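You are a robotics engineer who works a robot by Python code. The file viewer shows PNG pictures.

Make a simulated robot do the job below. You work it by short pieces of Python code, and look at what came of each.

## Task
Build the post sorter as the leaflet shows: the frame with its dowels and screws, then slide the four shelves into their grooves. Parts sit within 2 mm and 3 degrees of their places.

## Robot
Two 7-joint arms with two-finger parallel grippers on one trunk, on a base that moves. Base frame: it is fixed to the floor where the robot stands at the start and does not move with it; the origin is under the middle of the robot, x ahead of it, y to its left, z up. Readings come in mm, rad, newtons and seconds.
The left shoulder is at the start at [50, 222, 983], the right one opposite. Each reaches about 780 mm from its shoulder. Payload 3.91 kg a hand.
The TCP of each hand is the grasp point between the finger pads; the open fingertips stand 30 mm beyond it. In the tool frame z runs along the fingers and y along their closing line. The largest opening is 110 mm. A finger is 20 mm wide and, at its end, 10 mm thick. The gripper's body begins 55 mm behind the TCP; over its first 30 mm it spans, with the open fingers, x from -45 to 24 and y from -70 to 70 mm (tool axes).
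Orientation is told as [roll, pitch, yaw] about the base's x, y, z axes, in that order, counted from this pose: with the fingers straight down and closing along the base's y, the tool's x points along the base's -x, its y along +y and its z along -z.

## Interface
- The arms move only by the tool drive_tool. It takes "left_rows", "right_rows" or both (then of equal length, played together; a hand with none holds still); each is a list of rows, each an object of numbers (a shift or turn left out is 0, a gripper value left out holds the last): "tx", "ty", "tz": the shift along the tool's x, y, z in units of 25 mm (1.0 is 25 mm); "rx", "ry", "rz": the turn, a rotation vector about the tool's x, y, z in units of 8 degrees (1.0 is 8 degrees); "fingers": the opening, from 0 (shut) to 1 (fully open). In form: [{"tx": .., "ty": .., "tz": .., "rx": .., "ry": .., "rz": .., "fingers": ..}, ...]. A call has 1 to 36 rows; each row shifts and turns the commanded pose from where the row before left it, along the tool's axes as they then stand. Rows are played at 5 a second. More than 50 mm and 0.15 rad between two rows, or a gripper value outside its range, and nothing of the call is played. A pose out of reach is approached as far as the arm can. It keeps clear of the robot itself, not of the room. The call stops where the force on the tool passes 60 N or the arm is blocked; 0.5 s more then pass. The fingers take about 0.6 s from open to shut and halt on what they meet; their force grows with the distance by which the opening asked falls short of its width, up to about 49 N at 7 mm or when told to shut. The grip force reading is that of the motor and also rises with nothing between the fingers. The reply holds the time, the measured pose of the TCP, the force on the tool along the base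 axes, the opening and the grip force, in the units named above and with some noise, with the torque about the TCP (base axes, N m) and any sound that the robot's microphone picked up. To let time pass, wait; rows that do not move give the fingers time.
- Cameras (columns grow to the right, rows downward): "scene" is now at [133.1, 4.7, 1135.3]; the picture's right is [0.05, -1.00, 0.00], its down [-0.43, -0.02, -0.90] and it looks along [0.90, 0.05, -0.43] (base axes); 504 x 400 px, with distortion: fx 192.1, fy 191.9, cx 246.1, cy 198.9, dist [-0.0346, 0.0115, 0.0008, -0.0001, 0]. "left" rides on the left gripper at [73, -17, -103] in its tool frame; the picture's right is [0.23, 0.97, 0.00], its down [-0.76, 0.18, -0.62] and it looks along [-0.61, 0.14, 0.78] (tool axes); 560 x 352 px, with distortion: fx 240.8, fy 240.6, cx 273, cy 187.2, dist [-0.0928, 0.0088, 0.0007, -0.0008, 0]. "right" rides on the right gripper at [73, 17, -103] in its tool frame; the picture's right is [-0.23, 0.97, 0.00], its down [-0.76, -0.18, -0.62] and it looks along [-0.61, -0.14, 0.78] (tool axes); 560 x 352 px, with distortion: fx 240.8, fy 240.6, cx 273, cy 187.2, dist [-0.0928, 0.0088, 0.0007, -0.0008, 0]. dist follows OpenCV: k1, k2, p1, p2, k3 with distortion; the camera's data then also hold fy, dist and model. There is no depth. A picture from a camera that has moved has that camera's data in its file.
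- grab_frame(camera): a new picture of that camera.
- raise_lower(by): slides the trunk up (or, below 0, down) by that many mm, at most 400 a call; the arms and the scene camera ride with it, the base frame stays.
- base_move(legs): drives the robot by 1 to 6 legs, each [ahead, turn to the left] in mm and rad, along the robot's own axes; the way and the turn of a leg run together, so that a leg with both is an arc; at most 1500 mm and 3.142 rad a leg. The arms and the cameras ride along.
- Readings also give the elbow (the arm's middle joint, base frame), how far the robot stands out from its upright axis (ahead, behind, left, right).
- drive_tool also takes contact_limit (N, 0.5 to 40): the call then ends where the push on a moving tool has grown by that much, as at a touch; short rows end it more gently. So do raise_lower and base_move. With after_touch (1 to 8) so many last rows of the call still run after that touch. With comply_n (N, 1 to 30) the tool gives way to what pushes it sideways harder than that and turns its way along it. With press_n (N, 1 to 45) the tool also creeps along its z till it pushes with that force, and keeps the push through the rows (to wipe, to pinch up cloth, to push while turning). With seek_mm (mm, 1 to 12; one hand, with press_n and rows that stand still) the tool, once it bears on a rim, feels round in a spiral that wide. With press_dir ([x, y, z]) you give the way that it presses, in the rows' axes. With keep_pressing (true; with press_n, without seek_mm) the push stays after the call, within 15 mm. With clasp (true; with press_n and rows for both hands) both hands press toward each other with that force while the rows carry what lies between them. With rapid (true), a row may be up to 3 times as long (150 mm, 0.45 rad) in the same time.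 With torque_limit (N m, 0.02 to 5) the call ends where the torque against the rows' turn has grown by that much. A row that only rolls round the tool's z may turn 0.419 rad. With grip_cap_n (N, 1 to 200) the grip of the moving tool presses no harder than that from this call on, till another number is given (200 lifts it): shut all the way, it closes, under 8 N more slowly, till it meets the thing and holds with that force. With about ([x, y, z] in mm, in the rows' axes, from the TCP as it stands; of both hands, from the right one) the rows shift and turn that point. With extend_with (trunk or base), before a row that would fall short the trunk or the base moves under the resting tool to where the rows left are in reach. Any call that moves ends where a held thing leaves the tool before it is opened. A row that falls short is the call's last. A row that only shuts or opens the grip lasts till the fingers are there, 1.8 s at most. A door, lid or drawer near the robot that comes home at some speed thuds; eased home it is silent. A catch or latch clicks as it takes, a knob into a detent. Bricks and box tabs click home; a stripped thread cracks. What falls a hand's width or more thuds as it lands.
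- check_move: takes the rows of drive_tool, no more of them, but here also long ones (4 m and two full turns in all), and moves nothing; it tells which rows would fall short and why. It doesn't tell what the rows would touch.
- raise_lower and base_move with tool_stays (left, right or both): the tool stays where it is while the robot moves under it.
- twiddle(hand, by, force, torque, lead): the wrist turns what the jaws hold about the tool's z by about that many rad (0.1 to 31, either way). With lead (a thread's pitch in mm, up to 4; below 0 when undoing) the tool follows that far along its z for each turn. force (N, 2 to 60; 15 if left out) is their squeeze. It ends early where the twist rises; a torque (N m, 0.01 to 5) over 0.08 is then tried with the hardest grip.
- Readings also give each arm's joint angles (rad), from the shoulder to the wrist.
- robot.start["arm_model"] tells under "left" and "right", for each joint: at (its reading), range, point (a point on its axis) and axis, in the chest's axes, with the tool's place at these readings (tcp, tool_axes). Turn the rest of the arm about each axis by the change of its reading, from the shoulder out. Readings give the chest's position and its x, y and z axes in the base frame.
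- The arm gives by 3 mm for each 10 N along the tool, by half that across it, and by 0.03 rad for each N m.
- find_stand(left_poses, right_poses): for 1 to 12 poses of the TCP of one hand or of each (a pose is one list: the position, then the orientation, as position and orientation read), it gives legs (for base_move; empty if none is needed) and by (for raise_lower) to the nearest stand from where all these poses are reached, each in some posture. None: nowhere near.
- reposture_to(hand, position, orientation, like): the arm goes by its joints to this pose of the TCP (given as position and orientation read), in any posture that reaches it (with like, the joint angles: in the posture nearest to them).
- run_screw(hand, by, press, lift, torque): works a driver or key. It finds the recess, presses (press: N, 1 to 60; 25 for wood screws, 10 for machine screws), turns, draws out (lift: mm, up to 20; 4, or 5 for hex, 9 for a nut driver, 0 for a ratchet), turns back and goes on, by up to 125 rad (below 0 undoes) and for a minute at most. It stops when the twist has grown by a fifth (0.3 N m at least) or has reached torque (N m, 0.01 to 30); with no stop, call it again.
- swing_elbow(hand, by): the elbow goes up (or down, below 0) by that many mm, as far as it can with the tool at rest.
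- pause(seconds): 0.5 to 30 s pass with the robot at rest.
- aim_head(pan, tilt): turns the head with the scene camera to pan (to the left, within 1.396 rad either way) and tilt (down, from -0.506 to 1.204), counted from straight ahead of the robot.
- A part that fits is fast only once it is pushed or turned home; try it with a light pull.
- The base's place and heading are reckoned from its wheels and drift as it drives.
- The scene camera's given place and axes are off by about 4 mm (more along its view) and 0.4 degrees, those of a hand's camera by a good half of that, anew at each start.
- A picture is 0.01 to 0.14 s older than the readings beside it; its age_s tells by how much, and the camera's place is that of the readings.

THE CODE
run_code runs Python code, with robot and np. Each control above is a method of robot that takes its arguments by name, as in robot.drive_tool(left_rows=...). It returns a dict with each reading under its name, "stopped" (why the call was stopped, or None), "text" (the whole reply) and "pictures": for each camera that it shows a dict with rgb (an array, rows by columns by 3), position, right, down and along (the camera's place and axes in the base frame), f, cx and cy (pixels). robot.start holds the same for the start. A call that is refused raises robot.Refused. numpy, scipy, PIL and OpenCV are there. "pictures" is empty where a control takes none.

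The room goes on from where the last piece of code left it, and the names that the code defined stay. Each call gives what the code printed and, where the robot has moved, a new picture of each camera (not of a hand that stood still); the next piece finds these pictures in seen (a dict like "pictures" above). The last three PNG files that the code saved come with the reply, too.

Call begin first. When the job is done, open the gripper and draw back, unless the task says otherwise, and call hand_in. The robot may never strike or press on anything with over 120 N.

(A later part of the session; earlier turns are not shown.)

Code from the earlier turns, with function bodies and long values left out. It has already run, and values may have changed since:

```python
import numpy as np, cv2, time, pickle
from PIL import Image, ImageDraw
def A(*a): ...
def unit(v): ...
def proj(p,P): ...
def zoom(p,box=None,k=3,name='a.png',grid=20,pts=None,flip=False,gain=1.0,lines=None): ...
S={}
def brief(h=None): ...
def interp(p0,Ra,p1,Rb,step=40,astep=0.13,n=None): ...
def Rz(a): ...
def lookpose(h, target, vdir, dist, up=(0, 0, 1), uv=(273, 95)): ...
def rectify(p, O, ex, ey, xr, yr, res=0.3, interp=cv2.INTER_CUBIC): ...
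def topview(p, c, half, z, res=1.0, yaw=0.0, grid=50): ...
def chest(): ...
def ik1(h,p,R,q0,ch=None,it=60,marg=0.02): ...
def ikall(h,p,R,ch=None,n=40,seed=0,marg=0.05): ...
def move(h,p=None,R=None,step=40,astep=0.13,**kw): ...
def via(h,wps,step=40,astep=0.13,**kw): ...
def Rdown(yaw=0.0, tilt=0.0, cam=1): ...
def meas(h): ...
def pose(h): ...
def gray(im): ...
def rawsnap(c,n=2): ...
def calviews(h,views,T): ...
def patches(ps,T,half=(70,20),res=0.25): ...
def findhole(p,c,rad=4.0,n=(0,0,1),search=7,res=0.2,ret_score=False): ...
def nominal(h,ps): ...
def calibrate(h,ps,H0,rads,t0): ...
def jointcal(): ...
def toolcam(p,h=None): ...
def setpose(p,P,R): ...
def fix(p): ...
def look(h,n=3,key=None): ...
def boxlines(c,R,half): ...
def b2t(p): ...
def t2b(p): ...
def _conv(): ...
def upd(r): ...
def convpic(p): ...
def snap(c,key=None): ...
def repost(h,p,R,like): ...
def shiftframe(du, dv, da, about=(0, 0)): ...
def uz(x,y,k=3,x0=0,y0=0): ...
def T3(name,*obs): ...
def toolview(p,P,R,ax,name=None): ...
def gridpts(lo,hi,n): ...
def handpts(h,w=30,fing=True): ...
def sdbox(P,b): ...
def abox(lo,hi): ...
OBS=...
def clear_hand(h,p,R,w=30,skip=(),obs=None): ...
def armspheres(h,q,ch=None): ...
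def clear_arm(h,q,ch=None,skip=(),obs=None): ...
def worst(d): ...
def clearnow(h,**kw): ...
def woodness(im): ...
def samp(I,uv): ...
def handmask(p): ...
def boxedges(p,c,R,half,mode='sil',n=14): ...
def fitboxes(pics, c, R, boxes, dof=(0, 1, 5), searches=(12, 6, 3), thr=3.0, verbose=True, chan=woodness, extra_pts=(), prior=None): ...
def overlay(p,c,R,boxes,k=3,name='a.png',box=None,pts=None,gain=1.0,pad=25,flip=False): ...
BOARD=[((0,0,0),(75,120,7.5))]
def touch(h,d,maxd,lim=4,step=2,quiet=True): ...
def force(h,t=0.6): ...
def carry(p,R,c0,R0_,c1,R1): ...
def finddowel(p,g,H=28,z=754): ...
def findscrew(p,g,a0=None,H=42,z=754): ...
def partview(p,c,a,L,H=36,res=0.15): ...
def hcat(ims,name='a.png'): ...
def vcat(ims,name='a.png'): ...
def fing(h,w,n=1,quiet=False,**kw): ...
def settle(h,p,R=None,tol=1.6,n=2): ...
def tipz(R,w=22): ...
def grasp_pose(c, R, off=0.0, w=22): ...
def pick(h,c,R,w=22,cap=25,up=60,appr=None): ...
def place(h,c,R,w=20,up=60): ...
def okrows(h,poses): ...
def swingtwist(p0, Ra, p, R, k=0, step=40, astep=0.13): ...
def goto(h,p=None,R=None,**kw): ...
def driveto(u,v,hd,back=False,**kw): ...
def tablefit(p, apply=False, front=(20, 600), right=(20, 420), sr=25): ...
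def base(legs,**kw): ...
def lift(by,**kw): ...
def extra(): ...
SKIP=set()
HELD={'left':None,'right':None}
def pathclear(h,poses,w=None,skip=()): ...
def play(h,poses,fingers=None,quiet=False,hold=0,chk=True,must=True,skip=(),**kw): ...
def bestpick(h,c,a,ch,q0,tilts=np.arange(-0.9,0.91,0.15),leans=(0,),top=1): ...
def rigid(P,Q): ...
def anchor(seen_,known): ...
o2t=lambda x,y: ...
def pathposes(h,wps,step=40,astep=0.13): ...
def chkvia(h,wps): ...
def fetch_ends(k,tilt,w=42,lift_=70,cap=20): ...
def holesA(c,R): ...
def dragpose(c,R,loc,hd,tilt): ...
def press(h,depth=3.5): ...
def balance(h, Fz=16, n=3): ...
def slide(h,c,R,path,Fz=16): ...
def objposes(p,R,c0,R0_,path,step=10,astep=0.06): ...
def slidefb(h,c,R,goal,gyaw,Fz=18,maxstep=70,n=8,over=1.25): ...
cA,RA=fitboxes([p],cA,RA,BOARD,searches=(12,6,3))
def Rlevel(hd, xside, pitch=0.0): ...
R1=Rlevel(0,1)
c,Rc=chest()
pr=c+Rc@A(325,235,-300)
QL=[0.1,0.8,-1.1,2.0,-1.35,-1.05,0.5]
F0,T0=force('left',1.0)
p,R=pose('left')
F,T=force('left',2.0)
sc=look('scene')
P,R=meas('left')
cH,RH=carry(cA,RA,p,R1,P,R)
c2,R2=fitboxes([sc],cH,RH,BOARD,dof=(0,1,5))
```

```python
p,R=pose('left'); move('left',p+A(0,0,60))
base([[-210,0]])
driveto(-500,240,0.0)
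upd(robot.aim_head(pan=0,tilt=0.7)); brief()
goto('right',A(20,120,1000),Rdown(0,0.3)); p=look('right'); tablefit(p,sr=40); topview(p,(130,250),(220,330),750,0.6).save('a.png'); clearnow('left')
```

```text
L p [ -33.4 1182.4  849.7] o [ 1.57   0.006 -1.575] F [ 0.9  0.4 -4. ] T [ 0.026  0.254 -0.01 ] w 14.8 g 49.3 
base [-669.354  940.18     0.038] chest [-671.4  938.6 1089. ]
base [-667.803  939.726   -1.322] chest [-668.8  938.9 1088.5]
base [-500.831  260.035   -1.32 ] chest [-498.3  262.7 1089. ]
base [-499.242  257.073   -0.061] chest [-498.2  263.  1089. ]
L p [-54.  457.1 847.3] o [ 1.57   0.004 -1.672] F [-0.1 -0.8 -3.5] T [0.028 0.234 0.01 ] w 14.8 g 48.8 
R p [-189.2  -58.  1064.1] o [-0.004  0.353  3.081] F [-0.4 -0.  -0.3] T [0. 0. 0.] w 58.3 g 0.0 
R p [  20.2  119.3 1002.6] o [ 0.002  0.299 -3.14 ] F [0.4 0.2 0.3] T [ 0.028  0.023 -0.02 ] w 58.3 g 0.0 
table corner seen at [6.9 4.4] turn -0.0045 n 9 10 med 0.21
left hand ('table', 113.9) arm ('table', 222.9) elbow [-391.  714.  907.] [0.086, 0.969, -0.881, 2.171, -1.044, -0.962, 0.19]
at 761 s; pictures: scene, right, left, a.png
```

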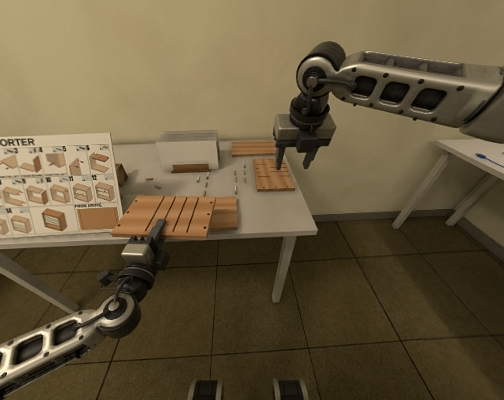

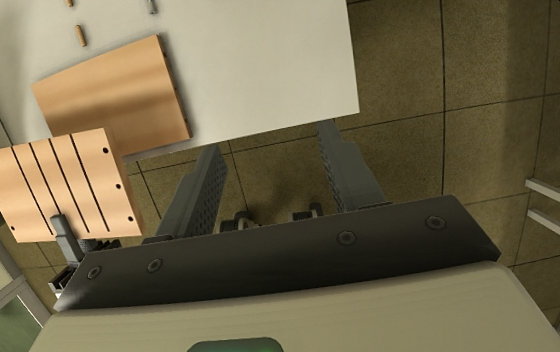

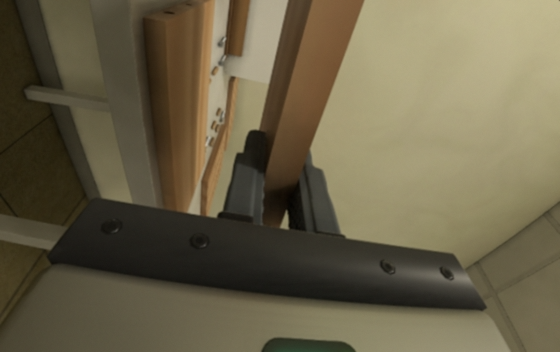

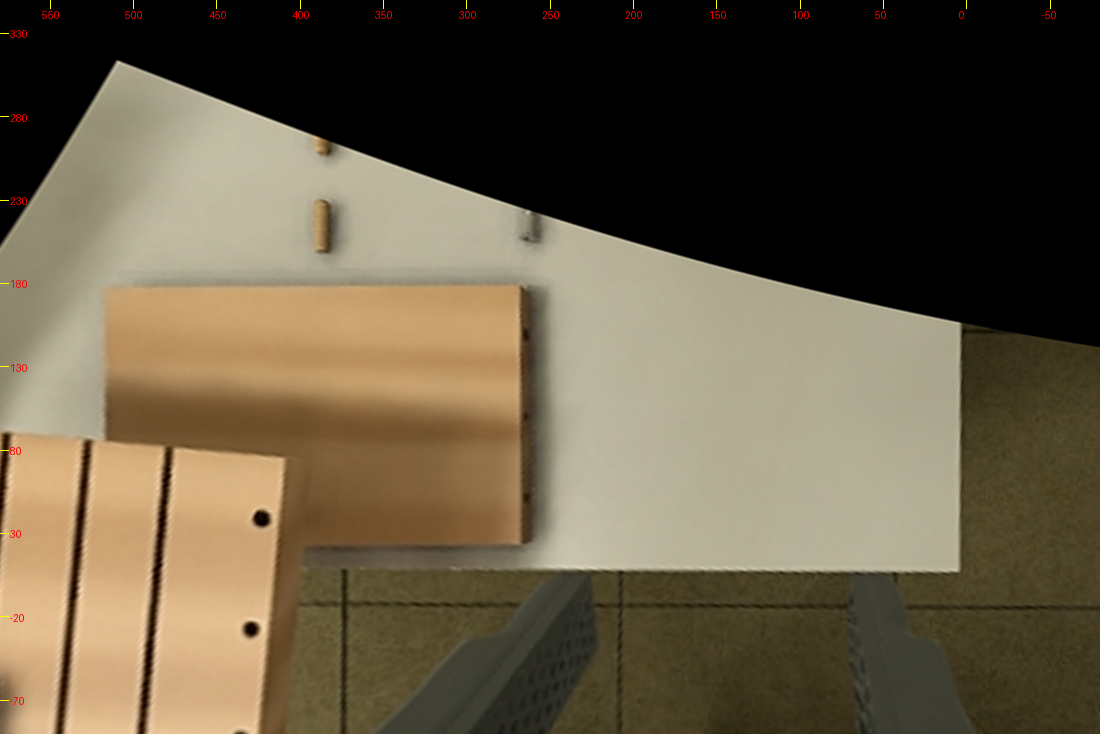

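```python
tablefit(p,sr=40,apply=True)
move('left',A(-190,590,790),Rlevel(0,1))
base([[0,0.055],[70,0]]); brief('left')
goto('right',A(30,300,960),Rdown(0,0.4)); p=look('right'); tablefit(p)
cB,RB=fitboxes([p],A(88.7,376.7,757.5),Rz(0.008),BOARD)
pg,Rg=dragpose(cB,RB,(15,-45),0.0,0.3)
chkvia('right',[(pg+A(0,0,40),Rg),(pg,Rg),(pg+A(0,-226,0),Rg),(pg+A(-66,-226,0),Rg)])
```

```text
table corner seen at [6.9 4.4] turn -0.0045 n 9 10 med 0.21
L p [-188.2  589.8  789.9] o [ 1.574 -0.001 -1.568] F [ 0.1  0.  -3.7] T [ 0.009  0.212 -0.01 ] w 14.8 g 49.3 
base [-441.622  253.831   -0.002] chest [-436.3  256.1 1087.8]
L p [-135.9  606.2  789.3] o [ 1.572  0.    -1.517] F [ 0.9 -0.9 -4.2] T [-0.045  0.247  0.   ] w 14.8 g 48.7 
R p [ 30.9 301.8 958.3] o [-0.004  0.401 -3.138] F [-0.5 -1.1  0. ] T [-0.01  -0.001  0.   ] w 58.3 g 0.0 
table corner seen at [-0.4 -0.4] turn -0.0008 n 15 10 med 0.2
fit [ 89.9 376.2 757.5] rot [0.   0.   0.01] n 36 med 0.11 sd [0.08 0.13 0.13]
13 (('table', 85.6, 4), ('table', 190.1, 4)) every row is in reach
at 767 s; pictures: scene, right, left
```

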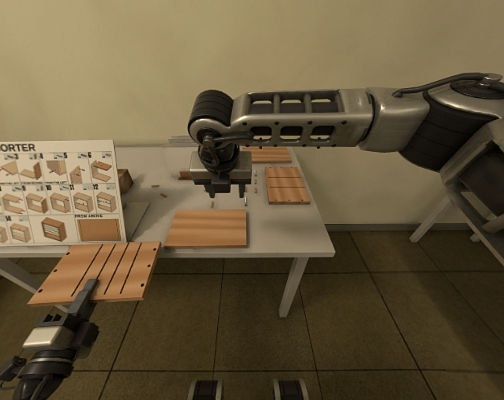

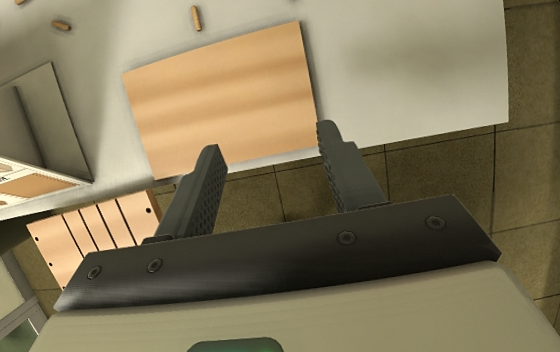

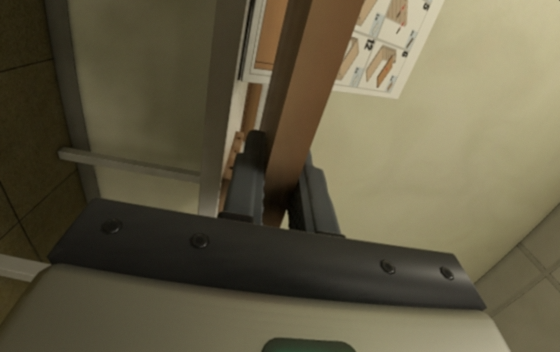

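```python
fing('right',110,2,quiet=True,grip_cap_n=200)
move('right',pg+A(0,0,40),Rg,quiet=True); move('right',pg+A(0,0,10),Rg,step=20); press('right',5)
cB,RB=slidefb('right',cB,RB,(85,140),0,n=4,Fz=13,maxstep=80,over=1.0)
p,R=pose('right'); move('right',p+A(0,0,25),quiet=True); pg,Rg=dragpose(cB,RB,(35,0),0.0,0.1); move('right',pg+A(0,0,10),Rg); press('right',5)
cB,RB=slidefb('right',cB,RB,(19,140),0,n=2,Fz=13,over=1.0)
p,R=pose('right'); move('right',p+A(0,0,10),step=5,quiet=True); move('right',A(20,140,950),Rdown(0,0.15)); p=look('right')
cB,RB=fitboxes([p],cB,RB,BOARD,searches=(12,6,3)); tablefit(p); overlay(p,cB,RB,BOARD,k=2); clearnow('right')
```

```text
R p [104.7 332.5 805.3] o [-0.002  0.302  3.14 ] F [-0.3 -0.4 -0.2] T [-0.02  -0.002 -0.02 ] w 109.5 g 0.0 
touch [105.3 331.7 796.7] F [-0.3 -0.1  0.6] T [-0.05  -0.005  0.01 ]
pressing [2.6 1.3 7.7] [-0.089 -0.119 -0.01 ]
press [ 1.7 -1.  11.2] tx -0.11
fit [ 91.2 298.5 757.5] rot [ 0.     0.    -0.003] n 21 med 0.09 sd [0.05 0.2  0.08]
press [ 0.3  2.3 13.9] tx 0.07
fit [ 86.6 218.9 757.5] rot [ 0.     0.    -0.003] n 19 med 0.04 sd [0.05 0.15 0.07]
press [-0.9  4.  13.1] tx 0.08
fit [ 85.6 141.7 757.5] rot [ 0.     0.    -0.002] n 21 med 0.04 sd [0.05 0.15 0.07]
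R p [128.6 144.3 804. ] o [-0.001  0.097 -3.138] F [-0.2 -0.4  0.2] T [ 0.017  0.032 -0.02 ] w 109.7 g 0.0 
touch [127.3 143.  795.5] F [0.2 0.1 0.8] T [0.006 0.041 0.02 ]
pressing [-3.   0.6 11.2] [-0.043  0.126  0.01 ]
press [-2.3 -0.8 11.1] tx -0.02
fit [ 21.6 142.  757.5] rot [ 0.     0.    -0.003] n 23 med 0.09 sd [0.07 0.09 0.09]
R p [ 19.  137.  948.6] o [-0.003  0.154 -3.139] F [0.7 0.7 0.2] T [-0.028 -0.023  0.02 ] w 109.7 g 0.0 
fit [ 21.8 141.9 757.5] rot [ 0.     0.    -0.002] n 39 med 0.04 sd [0.07 0.17 0.11]
table corner seen at [0.1 0.1] turn -0.0007 n 9 6 med 0.11
right hand ('table', 248.4) arm ('table', 347.5) elbow [-138. -120. 1138.] [1.789, 0.607, -1.67, 1.801, -1.532, 1.497, 1.183]
at 795 s; pictures: scene, right, a.png
```

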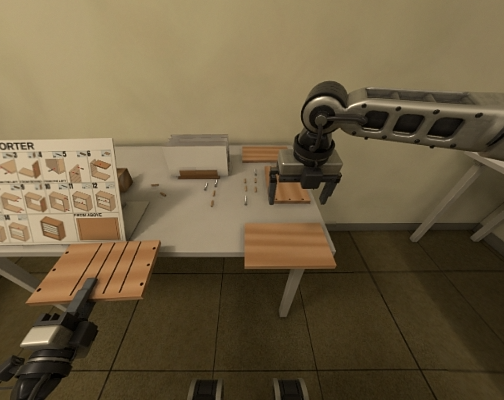

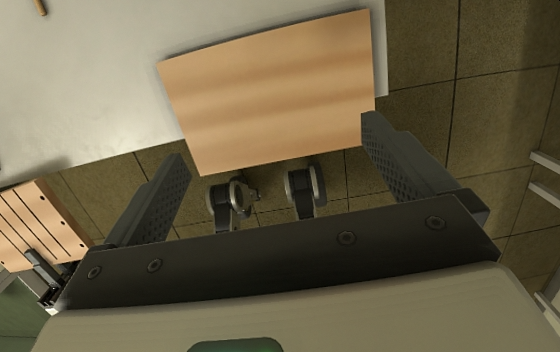

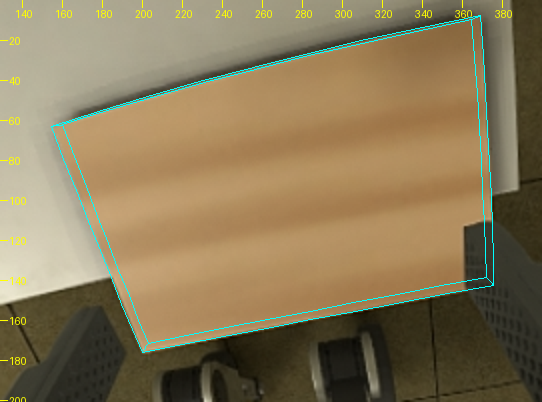

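```python
move('right',A(-20,60,1000),Rdown(0,0.3),quiet=True)
R1=Rlevel(0,1)
via('left',[(A(-136,470,790),R1),(A(-37,465,785),R1),(A(-37,465,764),R1)],step=20)
touch('left',(0,0,-1),12,3); print(force('left'))
p,R=pose('left'); 
if p[2]>758.5: move('left',A(p[0],p[1],758))
print(force('left'))
fing('left',50,3); p,R=pose('left'); move('left',p+A(-70,0,0),step=10,contact_limit=4)
via('left',[(A(-120,465,800),Rlevel(0,1,0.2)),(A(-90,430,850),Rlevel(0,1,0.45))]); p=look('left')
cA,RA=fitboxes([p],A(23,463,757.5),Rz(np.pi),BOARD,searches=(12,6,3)); overlay(p,cA,RA,BOARD,k=2)
```

```text
L p [-36.9 463.4 765.7] o [ 1.574  0.001 -1.565] F [-0.1  0.8 -4. ] T [ 0.047  0.236 -0.01 ] w 14.8 g 49.5 
touch [-36.2 466.  757.8] F [-0.2 -0.7 -0.4] T [-0.161  0.104 -0.03 ]
(array([-0.2, -1.2, -0.5]), array([-0.147,  0.066, -0.03 ]))
(array([ 0.1, -1.5,  0.1]), array([-0.123,  0.028, -0.07 ]))
L p [-37.8 466.2 757.4] o [ 1.571  0.001 -1.566] F [-0.  -0.6 -0.7] T [-0.008 -0.021 -0.03 ] w 49.9 g 0.0 
L p [-109.1  463.8  757.7] o [ 1.571  0.001 -1.568] F [1.  0.  0.4] T [ 0.009  0.011 -0.01 ] w 49.9 g 0.0 
Traceback (most recent call last):
  File "code93", line 9, in <module>
    via('left',[(A(-120,465,800),Rlevel(0,1,0.2)),(A(-90,430,850),Rlevel(0,1,0.45))]); p=look('left')
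    ~~~^^^^^^^^^^^^^^^^^^^^^^^^^^^^^^^^^^^^^^^^^^^^^^^^^^^^^^^^^^^^^^^^^^^^^^^^^^^^^^
Halt: left hand would fall short: row 4 (row 4: joint 4 at its end (1 is at the shoulder); short by 26.0 mm and 0.087 rad; the last pose is in reach with the trunk moved by 50.0 mm; with extend_with the robot looks for a place from which the rows are in reach)
at 807 s; pictures: scene, right, left
```

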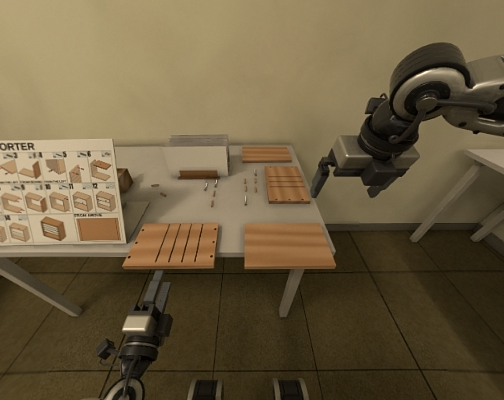

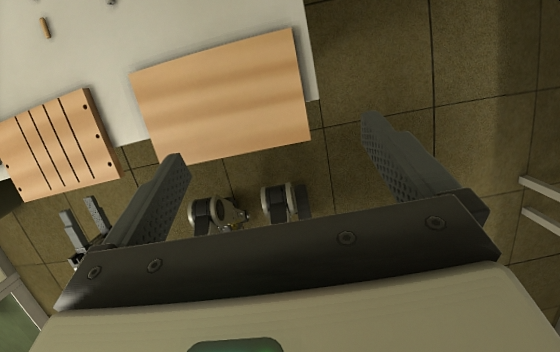

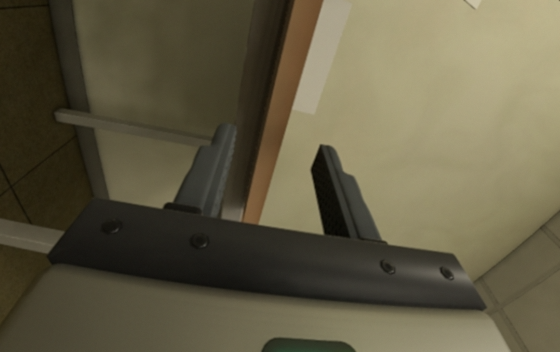

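```python
base([[-220,0]])
c,Rc=chest()
move('left',c+Rc@A(380,260,-200))
repost('left',c+Rc@A(400,230,-60),Rc@Rdown(0,0.45),[1.9, 1.0, -1.471, 2.091, -1.47, 1.669, 1.056])
move('right',c+Rc@A(400,-200,-200),Rc@Rdown(0,0.5))
pr=c+Rc@A(340,-130,-290); QR=[0.1,0.7,-1.1,2.0,-1.35,-0.9,-2.6]
print(ik1('right',pr,Rc@Rlevel(0,1),QR))
repost('right',pr,Rc@Rlevel(0,1),QR); fing('right',50)
```

```text
base [-658.481  256.625   -0.005] chest [-658.9  255.3 1085. ]
L p [-279.1  512.9  885. ] o [ 1.567  0.    -1.568] F [1.2 0.8 0.5] T [-0.02  -0.002 -0.03 ] w 49.9 g 0.1 
L p [-257.4  483.6 1024.9] o [0.004 0.448 3.14 ] F [ 0.2 -0.9  0.2] T [0.009 0.011 0.   ] w 49.9 g 0.1 
[1.916, 1.115, -1.522, 2.238, -1.632, 1.562, 1.122] [-471.  736. 1137.]
R p [-260.6   54.1  884.9] o [0.001 0.498 3.141] F [-0.2 -0.8 -0.9] T [0.039 0.014 0.01 ] w 109.7 g 0.1 
(array([ 0.252,  0.741, -1.475,  2.124, -1.271, -1.446, -2.982]), True)
R p [-318.9  125.1  794.8] o [ 1.566  0.    -1.575] F [-0.3 -0.1 -1.1] T [-0.013  0.029  0.01 ] w 109.7 g 0.0 
[0.134, 0.731, -1.342, 2.131, -1.307, -1.36, -3.012] [-575. -151.  851.]
R p [-319.8  125.2  793. ] o [ 1.566  0.    -1.577] F [0.5 0.3 0. ] T [-0.013  0.029  0.   ] w 49.9 g 0.0
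at 822 s; pictures: scene, right, left
```

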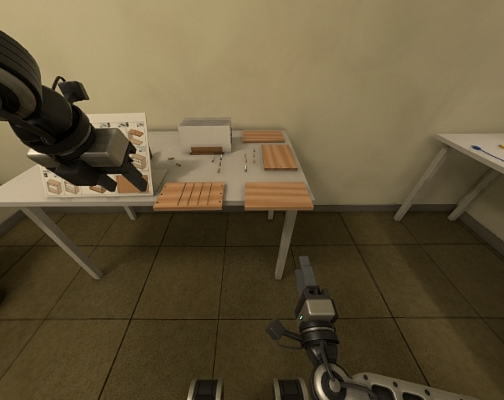

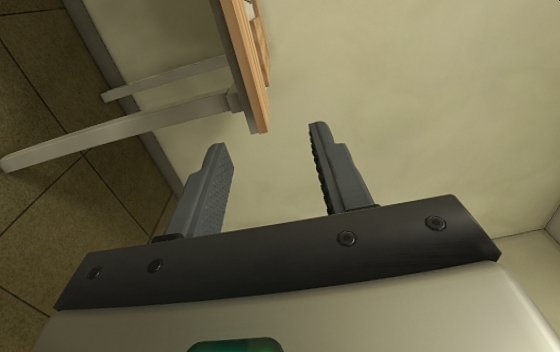

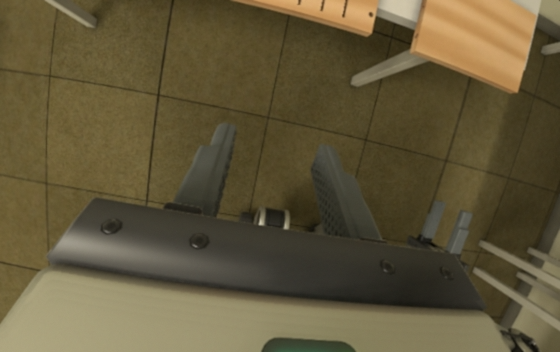

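```python
base([[170,0]])
move('left',A(-10,300,1000),Rdown(-0.3,0.3)); p=look('left'); tablefit(p,apply=True,front=(20,600)); p=look('left')
cB,RB=fitboxes([p],cB,RB,BOARD); cA,RA=fitboxes([p],A(23,463,757.5),Rz(np.pi),BOARD)
R1=Rlevel(0,1)
chkvia('right',[(A(-110,cB[1],758.5),R1),(A(-33,cB[1],758.5),R1),(A(-33,cB[1],900),R1)])
```

```text
base [-489.503  254.26    -0.004] chest [-488.3  256.5 1083.2]
L p [  -8.4  296.6 1003. ] o [-0.002  0.302  2.843] F [0.5 0.6 0.2] T [ 0.011 -0.009  0.03 ] w 49.9 g 0.0 
table corner seen at [-2.3  0.6] turn -0.0015 n 4 10 med 0.37
fit [ 22.5 141.2 757.5] rot [ 0.  0. -0.] n 45 med 0.17 sd [0.09 0.18 0.14]
fit [ 23.6 463.9 757.5] rot [ 0.     0.    -3.126] n 39 med 0.13 sd [0.09 0.18 0.15]
8 (('table', 88.0, 3), ('table', 185.2, 3)) every row is in reach
at 828 s; pictures: scene, right, left
```

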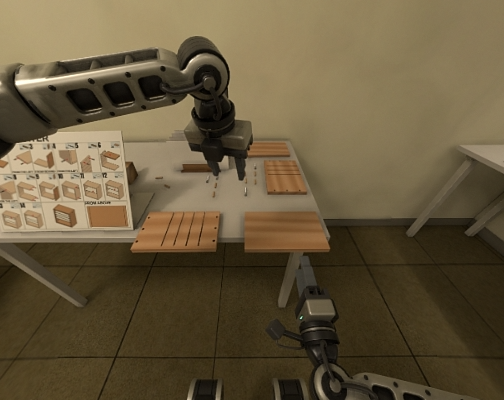

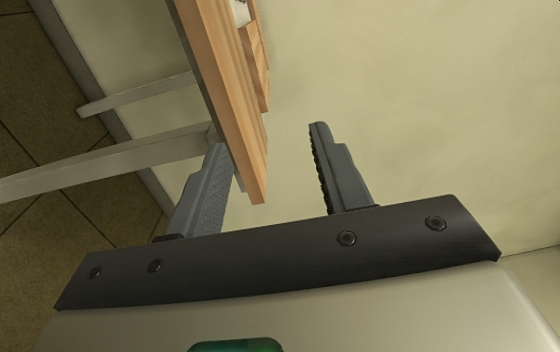

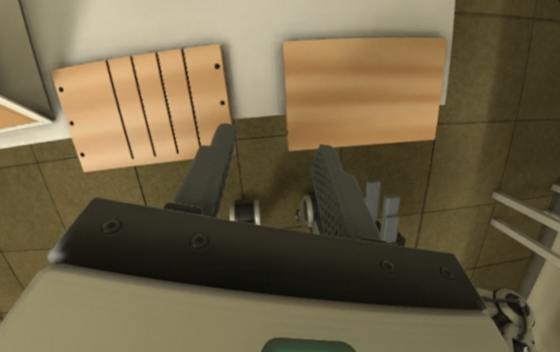

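```python
move('left',A(-60,480,1050),Rdown(0,0.4),quiet=True)
vg=cB[1]+20
move('right',A(-110,vg,758.5),R1); 
move('right',A(-34,vg,758),R1,step=10,contact_limit=5)
fing('right',0,3,grip_cap_n=200); pg,Rg=meas('right')
HB_in=(Rg.T@(cB-pg),Rg.T@RB); print(HB_in)
p,R=pose('right'); move('right',p+A(0,0,8),step=3); move('right',p+A(0,0,60),step=10)
print(force('right',1.5))
def held(h,rel,P=None,R=None):
    if P is None: P,R=meas(h)
    return P+R@rel[0],R@rel[1]
def standpose(rel,c,Rb):
    R=Rb@rel[1].T; return A(c)-R@rel[0],R
# board frame: x = depth (back), y = toward its left end, z = its upper face
RV=np.stack([A(0,1,0),A(0,0,1),A(1,0,0)],1)
pv,Rvz=standpose(HB_in,A(0,230,950),RV); print(pv,Rvz)
wps=[(A(-60,vg,920),R1),(A(-60,vg,930),Rdown(0,np.pi/2)),(A(-30,170,950),Rdown(0.8,np.pi/2-0.0)),(pv,Rvz)]
chkvia('right',wps)
```

```text
R p [-111.2  160.4  758.3] o [ 1.571  0.001 -1.577] F [-0.3  1.4 -0.5] T [ 0.003 -0.03   0.02 ] w 49.9 g 0.1 
R p [-32.9 160.7 757.2] o [ 1.576  0.    -1.566] F [ 0.3  0.2 -0.6] T [ 0.001 -0.01  -0.03 ] w 49.9 g 0.0 
R p [-32.8 160.9 757.5] o [ 1.573 -0.001 -1.569] F [ 0.1 -0.3  0.5] T [-0.002  0.02   0.   ] w 14.8 g 48.7 
(array([-19.831,  -0.142,  55.281]), array([[-0.003,  1.   , -0.001],
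       [-0.002,  0.001,  1.   ],
       [ 1.   ,  0.003,  0.002]]))
R p [-32.8 161.1 766. ] o [ 1.565  0.002 -1.569] F [ 0.  -0.3 -3.4] T [ 0.031  0.194 -0.03 ] w 14.8 g 48.9 
R p [-33.8 160.  818.7] o [ 1.565  0.002 -1.569] F [ 0.3  0.  -3.6] T [ 0.051  0.186 -0.02 ] w 14.8 g 48.7 
(array([-0.6,  0. , -3.3]), array([0.041, 0.185, 0.03 ]))
[  0.    174.667 969.687] [[-0.001  1.     0.002]
 [-0.003 -0.002  1.   ]
 [ 1.     0.001  0.003]]
29 (('table', 107.5, 0), ('table', 176.1, 28)) every row is in reach
at 839 s; pictures: scene, right, left
```

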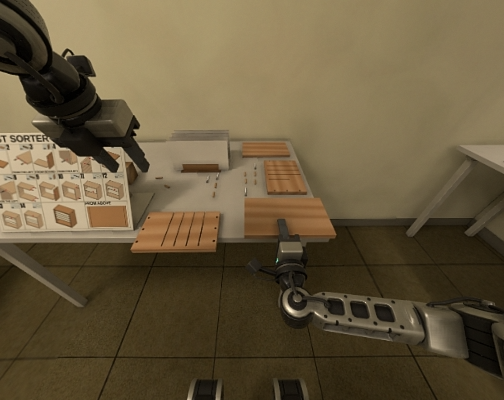

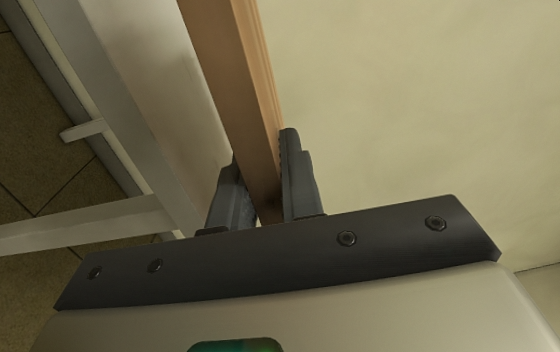

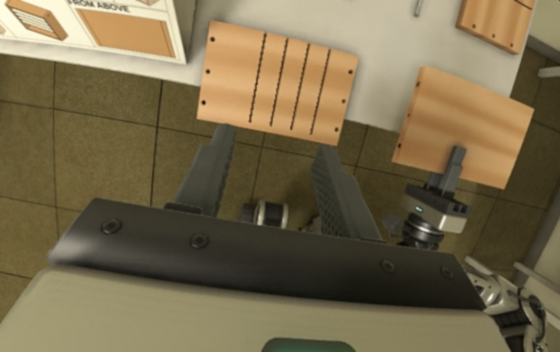

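```python
HB_in=(HB_in[0]*A(1,0,1),np.array([[0.,1,0],[0,0,1],[1,0,0]]))
via('right',wps[:2],astep=0.1,step=25); clearnow('right')
pv,Rvz=standpose(HB_in,A(-40,230,930),RV)
via('right',[(A(-50,165,950),Rdown(0.8,np.pi/2)),(pv,Rvz)],astep=0.08); clearnow('right'); print(force('right',1))
```

```text
R p [-60.8 162.1 930.5] o [ 1.216  1.567 -1.925] F [ 0.3 -0.5 -3.7] T [-0.013  0.23   0.02 ] w 14.8 g 49.0 
right hand ('table', 177.5) arm ('table', 255.0) elbow [-261. -125.  899.] [0.77, 0.625, -1.456, 2.307, -0.73, -1.59, -1.714]
R p [-38.4 175.6 950.7] o [-1.502  1.568 -3.073] F [-0.2  0.6 -3.6] T [-0.219 -0.022  0.01 ] w 14.8 g 49.0 
right hand ('table', 156.2) arm ('table', 167.4) elbow [-290. -152.  904.] [0.621, 0.71, -0.644, 1.677, -0.792, 1.019, -1.316]
(array([-0.6, -0.2, -3.6]), array([-0.22 , -0.012,  0.   ]))
at 849 s; pictures: scene, right
```

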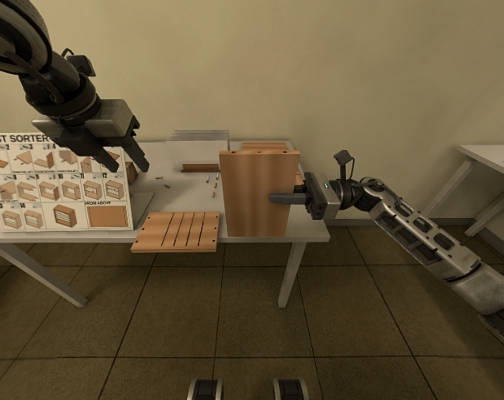

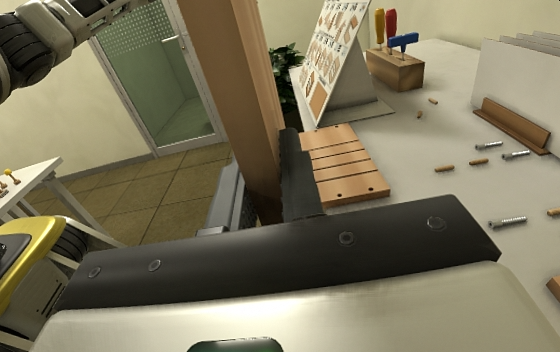

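```python
c,Rc=chest()
pv,Rvz=standpose(HB_in,c+A(330,-60,930-c[2]),RV); move('right',pv,Rvz); move('left',c+A(330,240,1100-c[2]),Rdown(0,0.4),quiet=True)
driveto(-215,315,0.0); brief(); upd(robot.aim_head(pan=0,tilt=0.75))
p=look('left'); tablefit(p); cA2,RA2=fitboxes([p],cA,RA,BOARD)
OBS['A']=(cA2,RA2,A(75,120,7.5))
pv,Rvz=standpose(HB_in,A(110,225,878),RV); move('right',pv+A(0,0,30),Rvz); move('right',pv,Rvz,step=15); clearnow('right')
touch('right',(0,0,-1),14,4); print(force('right'))
```

```text
R p [-158.7  141.8  955. ] o [-1.46   1.569 -3.036] F [ 0.2  0.1 -4.2] T [-0.199 -0.02   0.01 ] w 14.8 g 49.2 
base [-488.504  259.21     0.228] chest [-487.9  255.1 1080. ]
base [-217.981  315.182    0.231] chest [-215.9  317.7 1080.2]
base [-217.436  316.745   -0.005] chest [-216.7  317.5 1080.2]
L p [ 109.5  560.  1098. ] o [ 0.001  0.401 -3.139] F [ 0.9  0.2 -0.8] T [-0.022  0.018 -0.01 ] w 49.9 g 0.1 
R p [112.  206.2 956.2] o [-0.62   1.564 -2.182] F [ 0.2 -0.9 -3.4] T [-0.211 -0.001  0.03 ] w 14.8 g 49.3 
table corner seen at [-0.7 -1.1] turn 0.0025 n 12 22 med 0.28
fit [ 21.8 464.1 757.5] rot [ 0.     0.    -3.127] n 20 med 0.07 sd [0.18 0.25 0.24]
R p [108.9 168.6 924.5] o [-1.205  1.566 -2.781] F [-1.  -0.5 -3.1] T [-0.158 -0.026  0.02 ] w 14.8 g 49.2 
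R p [111.2 167.5 895.2] o [-1.342  1.565 -2.915] F [-0.6  0.1 -4.7] T [-0.161  0.004  0.01 ] w 14.8 g 49.1 
right hand ('table', 99.2) arm ('table', 111.0) elbow [-146. -154.  925.] [0.012, 1.018, -0.361, 1.977, -0.607, 1.035, -1.634]
touch [110.9 168.8 887.4] F [ 0.5  0.7 -2.7] T [-0.119 -0.012  0.04 ]
(array([-0.6, -0.2, -2.4]), array([-0.199, -0.02 , -0.06 ]))
at 864 s; pictures: scene, right, left
```

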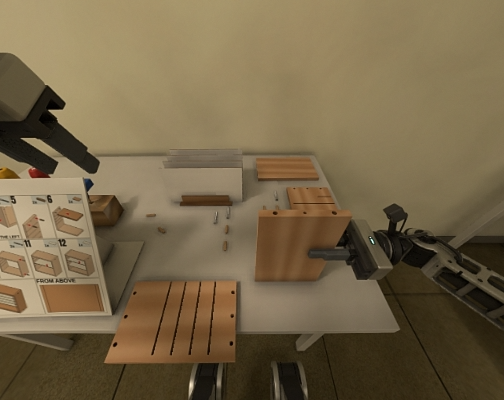

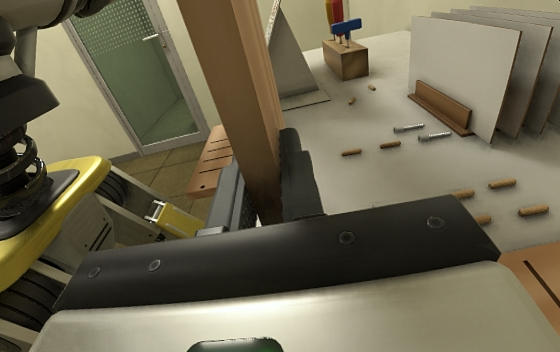

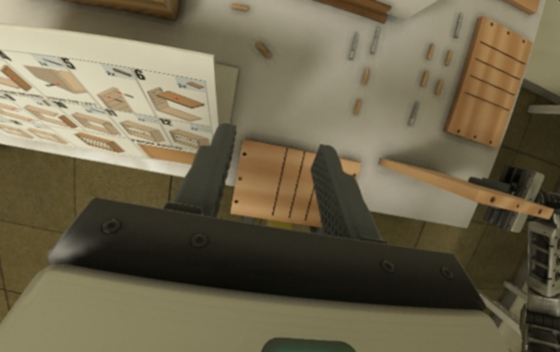

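```python
p,R=pose('right'); move('right',p+A(0,0,-1.2)); print(force('right'))
cV,RVm=held('right',HB_in); cV[2]=870
OBS['board']=(cV,RV,A(75,120,7.5))
def handobs(h):
    P,R=meas(h); sy=1 if h=='right' else -1
    OBS[h+'body']=(P+R@A(-10,0,-125),R,A(36,56,70)); OBS[h+'cam']=(P+R@A(65,sy*17,-119),R,A(36,20,24)); OBS[h+'fing']=(P+R@A(0,0,-12),R,A(10,S[h+'_grip_width']/2+16,43))
def nohandobs():
    for k in list(OBS):
        if k.startswith(('left','right')): del OBS[k]
handobs('right')
top=A(cV[0],cV[1],990)
views=[]
for vd,up in(((0,-0.15,-1),(-1,0,0)),((0.3,-0.3,-1),(-1,0.3,0))):
    pp,RR=lookpose('left',top,vd,200,up=up,uv=(273,70)); goto('left',pp,RR); clearnow('left'); views.append(look('left'))
hcat([topview(q,top,(20,85),990,0.25,grid=10) for q in views])
for q in views: print([findhole(q,top+A(0,dv,0),r_) for dv,r_ in((48,4),(0,2.5),(-48,4))])
```

```text
R p [109.8 169.1 887.4] o [3.112 1.566 1.541] F [-0.9 -1.2  3.4] T [-0.053 -0.076 -0.06 ] w 14.8 g 49.0 
(array([ 0.2, -0.7,  3.1]), array([-0.068, -0.027,  0.   ]))
L p [  58.2  235.4 1073. ] o [0.1   0.251 2.943] F [ 0.4 -0.7  0.1] T [ 0.011 -0.009  0.   ] w 49.9 g 0.1 
left hand ('board', 56.9) arm ('leaf', 195.0) elbow [  86.  544. 1245.] [2.117, 0.079, -1.405, 1.904, -1.248, 1.499, 1.67]
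L p [  41.1  257.3 1049. ] o [0.083 0.596 2.701] F [ 0.2  0.8 -0.2] T [ 0.017  0.032 -0.03 ] w 49.9 g 0.1 
left hand ('board', 44.2) arm ('leaf', 198.7) elbow [  77.  571. 1252.] [2.155, 0.175, -1.433, 2.288, -1.592, 1.368, 1.751]
[array([109.199, 273.133, 990.   ]), array([109.215, 225.227, 990.   ]), array([109.181, 177.336, 990.   ])]
[array([109.617, 273.363, 990.   ]), array([109.675, 225.682, 990.   ]), array([109.669, 178.014, 990.   ])]
at 871 s; pictures: scene, right, left, a.png
```

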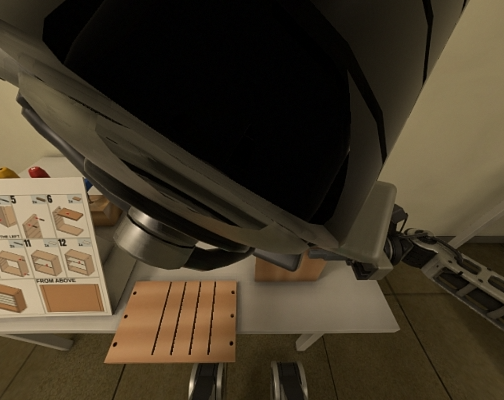

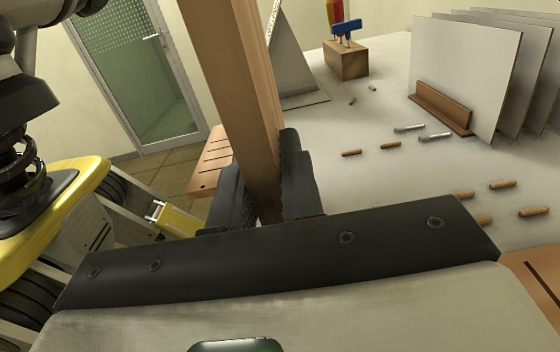

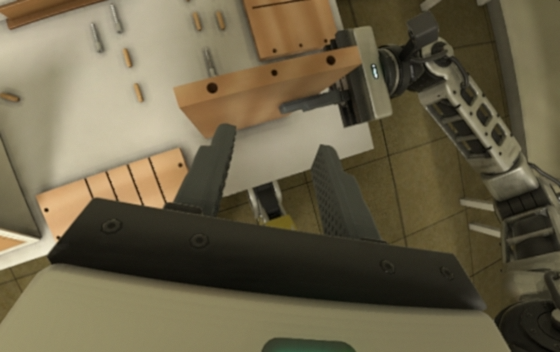

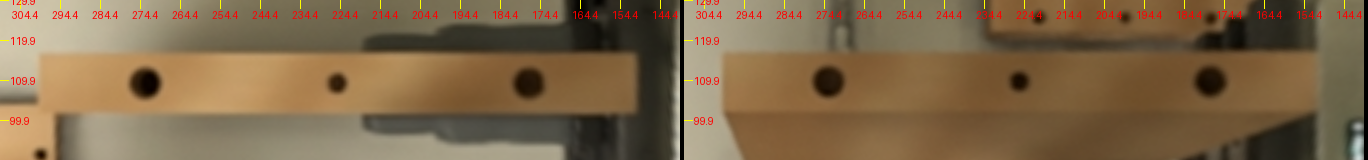

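```python
lib21=r'''
def bodyobs():
    c,Rc=chest(); OBS['head']=(c+Rc@A(45,0,165),Rc,A(95,85,75))
def handobs(h):
    P,R=meas(h); sy=1 if h=='right' else -1
    OBS[h+'body']=(P+R@A(-10,0,-125),R,A(36,56,70)); OBS[h+'cam']=(P+R@A(65,sy*17,-119),R,A(36,20,24)); OBS[h+'fing']=(P+R@A(0,0,-12),R,A(10,S[h+'_grip_width']/2+16,43))
def nohandobs():
    for k in list(OBS):
        if k.startswith(('left','right')): del OBS[k]
def pathclear(h,poses,w=None,skip=()):
    bodyobs(); nohandobs(); handobs('left' if h=='right' else 'right')
    w=S[h+'_grip_width'] if w is None else w; q=A(S[h+'_joint angles']); sk=set(skip)|SKIP; bh=('',1e9,0); ba=('',1e9,0)
    for i,(p,R) in enumerate(poses):
        k,v=worst(clear_hand(h,p,R,w,sk))
        if v<bh[1]: bh=(k,v,i)
        if HELD[h] is not None:
            P=p+HELD[h]@R.T
            for k,b in OBS.items():
                if k in sk: continue
                v=round(float(sdbox(P,b).min()),1)
                if v<bh[1]: bh=('held:'+k,v,i)
        q,ok=ik1(h,p,R,q,it=8); k,v=worst(clear_arm(h,q,skip=(sk-{'table'})|{'head'}))
        if v<ba[1]: ba=(k,v,i)
    return bh,ba
def clearnow(h,skip=()):
    bodyobs(); nohandobs(); handobs('left' if h=='right' else 'right'); sk=set(skip)|SKIP
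    p,R=meas(h); print(h,'hand',worst(clear_hand(h,p,R,S[h+'_grip_width'],sk)),'arm',worst(clear_arm(h,A(S[h+'_joint angles']),skip=sk|{'head'})),'elbow',S[h+'_elbow'],S[h+'_joint angles'])
def held(h,rel,P=None,R=None):
    if P is None: P,R=meas(h)
    return P+R@rel[0],R@rel[1]
def standpose(rel,c,Rb):
    R=Rb@rel[1].T; return A(c)-R@rel[0],R
def pathposes(h,wps,step=40,astep=0.13):
    p0,Ra=pose(h); P=[]
    for p,R in wps:
        p=p0 if p is None else A(p); R=Ra if R is None else R
        P+=interp(p0,Ra,p,R,step,astep); p0,Ra=p,R
    return P
def chkvia(h,wps,skip=()):
    P=pathposes(h,wps); print(len(P),pathclear(h,P,skip=skip),okrows(h,P[:36] if len(P)<=36 else pathposes(h,wps,150,0.5)[:36])[1][:230])
'''
open('lib21.py','w').write(lib21); exec(lib21)
HOL=[A(109.4,273.2,990),A(109.4,225.4,990),A(109.4,177.6,990)]
move('left',A(150,430,1090),Rdown(-0.2,0.3),skip=('head',)); clearnow('left')
for back in(0,100):
  ch=(chest()[0]-A(back,0,0),chest()[1])
  for hd in(0,-0.5,-1.0,-1.57):
    R=Rdown(hd,np.pi/4,-1); p=HOL[2]+A(0,0,25)-R@A(0,0,25)
    o=[q for q in ikall('left',p,R,ch,n=20) if q[1][1]<1.57][:2]; print(back,hd,(p-R[:,2]*190).round(0),[(round(a,2),b.round(2).tolist(),c.round(0).tolist()) for a,b,c in o])
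```

```text
L p [ 153.   428.2 1090.2] o [0.    0.293 2.94 ] F [ 0.5 -0.6  1.2] T [ 0.009  0.011 -0.02 ] w 49.9 g 0.0 
left hand ('board', 120.2) arm ('leaf', 178.5) elbow [  41.  715. 1205.] [2.087, 0.696, -1.461, 2.046, -1.285, 1.658, 1.185]
0 0 [ -43.  178. 1167.] [(0.1, [2.01, -0.3, -1.5, 1.81, -1.86, 1.81, -1.08], [83.0, 434.0, 1206.0]), (0.1, [1.98, -0.3, -1.49, 1.81, 1.26, -1.84, 2.06], [87.0, 434.0, 1198.0])]
0 -0.5 [ -24.  250. 1167.] [(0.32, [1.76, -0.08, -1.38, 2.07, 1.03, -1.68, 1.6], [122.0, 499.0, 1145.0]), (0.3, [1.73, -0.08, -1.37, 2.07, -2.13, 1.71, -1.56], [123.0, 497.0, 1137.0])]
0 -1.0 [  27.  306. 1167.] [(0.37, [1.73, 0.18, -1.39, 2.14, -2.0, 1.24, -2.07], [125.0, 575.0, 1136.0]), (0.37, [1.32, 0.04, -1.09, 2.14, -2.2, 1.62, -2.29], [124.0, 536.0, 1022.0])]
0 -1.57 [ 109.  330. 1167.] [(0.33, [1.04, -0.04, -0.77, 1.97, 1.19, -1.68, 0.02], [96.0, 516.0, 947.0]), (0.3, [2.57, 0.06, -2.26, 1.97, 0.42, 0.33, 1.85], [6.0, 545.0, 1328.0])]
100 0 [ -43.  178. 1167.] [(0.2, [1.85, -0.21, -1.52, 1.61, 1.07, -1.73, 1.76], [9.0, 462.0, 1165.0]), (0.19, [1.83, -0.21, -1.5, 1.61, -2.09, 1.75, -1.4], [10.0, 461.0, 1159.0])]
100 -0.5 [ -24.  250. 1167.] [(0.45, [1.82, 0.05, -1.5, 1.83, -2.08, 1.39, -1.77], [22.0, 535.0, 1159.0]), (0.44, [1.73, 0.04, -1.43, 1.83, -2.14, 1.46, -1.82], [26.0, 533.0, 1136.0])]
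100 -1.0 [  27.  306. 1167.] [(0.56, [1.44, 0.16, -1.17, 1.84, 1.09, -1.33, 0.61], [28.0, 571.0, 1054.0]), (0.54, [1.59, 0.21, -1.32, 1.84, -1.96, 1.18, -2.46], [27.0, 586.0, 1097.0])]
100 -1.57 [ 109.  330. 1167.] [(0.33, [1.1, -0.08, -0.66, 1.58, 1.19, -1.66, -0.31], [3.0, 507.0, 965.0]), (0.32, [1.1, -0.08, -0.65, 1.58, 1.18, -1.66, -0.31], [3.0, 505.0, 964.0])]
at 872 s; pictures: scene, right, left
```

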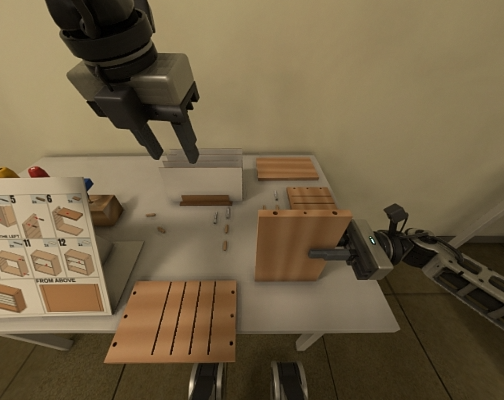

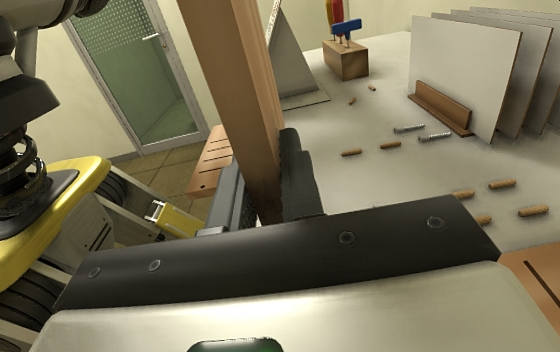

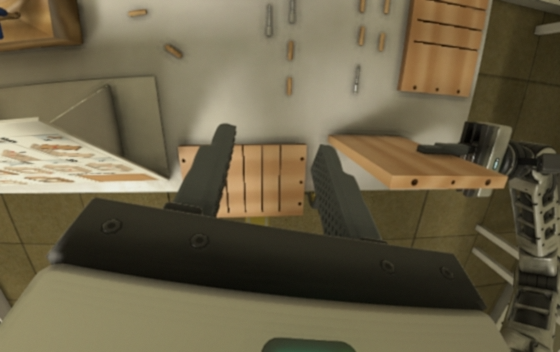

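```python
lib22=r'''
def toolplane(p,name=None,xr=(-15,50),zr=(0,60),res=0.1,pts=(),gain=1.3):
    im=rectify(toolcam(p),A(0,0,0),(1,0,0),(0,0,1),xr,zr,res); I=Image.fromarray(np.clip(im*gain,0,255).astype(np.uint8)); D=ImageDraw.Draw(I)
    f=lambda x,z:((x-xr[0])/res,(z-zr[0])/res)
    D.line([f(-10,0),f(-10,30),f(10,30),f(10,0)],fill=(0,255,255))
    for x,z in pts: a,b=f(x,z); D.ellipse([a-2,b-2,a+2,b+2],fill=(0,255,0))
    if name: I.save(name)
    return I
def cyl_outline(tip,d,L,r):
    e1=unit(np.cross(d,(0,1,0))); e2=A(0,1,0); th=np.linspace(0,2*np.pi,17)
    return [np.array([tip-d*s_+r*(np.cos(t)*e1+np.sin(t)*e2) for t in th]) for s_ in(0.8,L/2,L-0.8)]+[np.array([tip+d*3,tip-d*L])]
def tiltpick(h,c,a,L,gripat,tilt=np.pi/4,w=20):
    # c: centre, a: heading from the rear end to the tip; the pad's lowest corner goes gripat mm from the rear end
    d=A(np.cos(a),np.sin(a),0); R=Rdown(a,tilt); X=A(c)-d*(L/2-gripat); X[2]=750; p=X-R@A(-10,0,30)
    move(h,p+A(0,0,8),R,quiet=True,step=15); move(h,p+A(0,0,5),R,quiet=True,step=15)
    touch(h,(0,0,-1),10,3); q=look(h,2); 
    fing(h,0,2,grip_cap_n=25,quiet=True); fing(h,0,2,grip_cap_n=200)
    P=q['P'].copy(); P[2]=p[2]; Rm=q['R']; tip=Rm.T@(A(c)+d*L/2-P); tip[1]=0; dd=Rm.T@d; dd[1]=0
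    p0,_=pose(h); move(h,p0+A(0,0,40),step=10,quiet=True); print('tip in tool',tip.round(1),'dir',unit(dd)); return tip,unit(dd)
def showheld(h,tip,d,L,r,name='a.png',k=7):
    q=look(h); tc=toolcam(q); Ls=[proj(tc,l) for l in cyl_outline(tip,d,L,r)]; m=proj(tc,tip-d*L*0.35).astype(int); box=(m[0]-45,m[1]-50,m[0]+45,m[1]+50)
    hcat([zoom(q,box,k=k,name=None,gain=1.3),zoom(q,box,k=k,name=None,gain=1.3,lines=Ls)],name); return q
'''
open('lib22.py','w').write(lib22); exec(lib22)
fing('left',20,2,quiet=True)
via('left',[(A(170,420,950),Rdown(0,0.4)),(A(200,385,850),Rdown(0,0.5))]); clearnow('left')
q=look('left'); c,a=finddowel(q,(203,380))
move('left',A(175,c[1],810),Rdown(a,np.pi/4)); clearnow('left'); q=look('left'); c,a=finddowel(q,c)
tip,dd=tiltpick('left',c,a,30,6)
q=showheld('left',tip,dd,30,4)
```

```text
L p [203.3 386.3 848.5] o [-0.003  0.495  3.138] F [-1.   0.3 -0.4] T [-0.012  0.019  0.02 ] w 19.9 g 0.0 
left hand ('board', 34.1) arm ('leaf', 47.7) elbow [ 106.  663. 1102.] [1.66, 0.482, -1.913, 2.094, -2.166, 1.328, 1.749]
dowel [202.5 380.6 754. ] hd 0.004 size [ 8.2 29.3]
  tight: hand ('board', 24.9, 2) arm ('leaf', 22.4, 2)
L p [174.9 380.2 810. ] o [ 0.001  0.783 -3.134] F [0.2 0.6 0.2] T [-0.012  0.019 -0.02 ] w 19.9 g 0.0 
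left hand ('board', 24.3) arm ('leaf', 20.2) elbow [ 114.  633. 1058.] [1.508, 0.379, -2.077, 2.213, -2.679, 1.538, 2.084]
dowel [202.9 379.7 754. ] hd 0.006 size [ 8.1 29.8]
  tight: hand ('board', 23.7, 1) arm ('leaf', 14.2, 1)
  tight: hand ('board', 23.7, 0) arm ('leaf', 15.2, 0)
touch [180.4 379.1 778.4] F [-0.2 -0.3  0.7] T [ 0.019  0.012 -0.02 ]
L p [180.5 379.1 778.4] o [-0.003  0.789 -3.136] F [ 0.6 -0.4 -0.4] T [ 0.013 -0.029  0.01 ] w 6.1 g 43.6 
  tight: hand ('board', 23.4, 0) arm ('leaf', 16.4, 0)
tip in tool [10.1  0.  44.2] dir [0.71  0.    0.705]
at 884 s; pictures: scene, left, a.png
```

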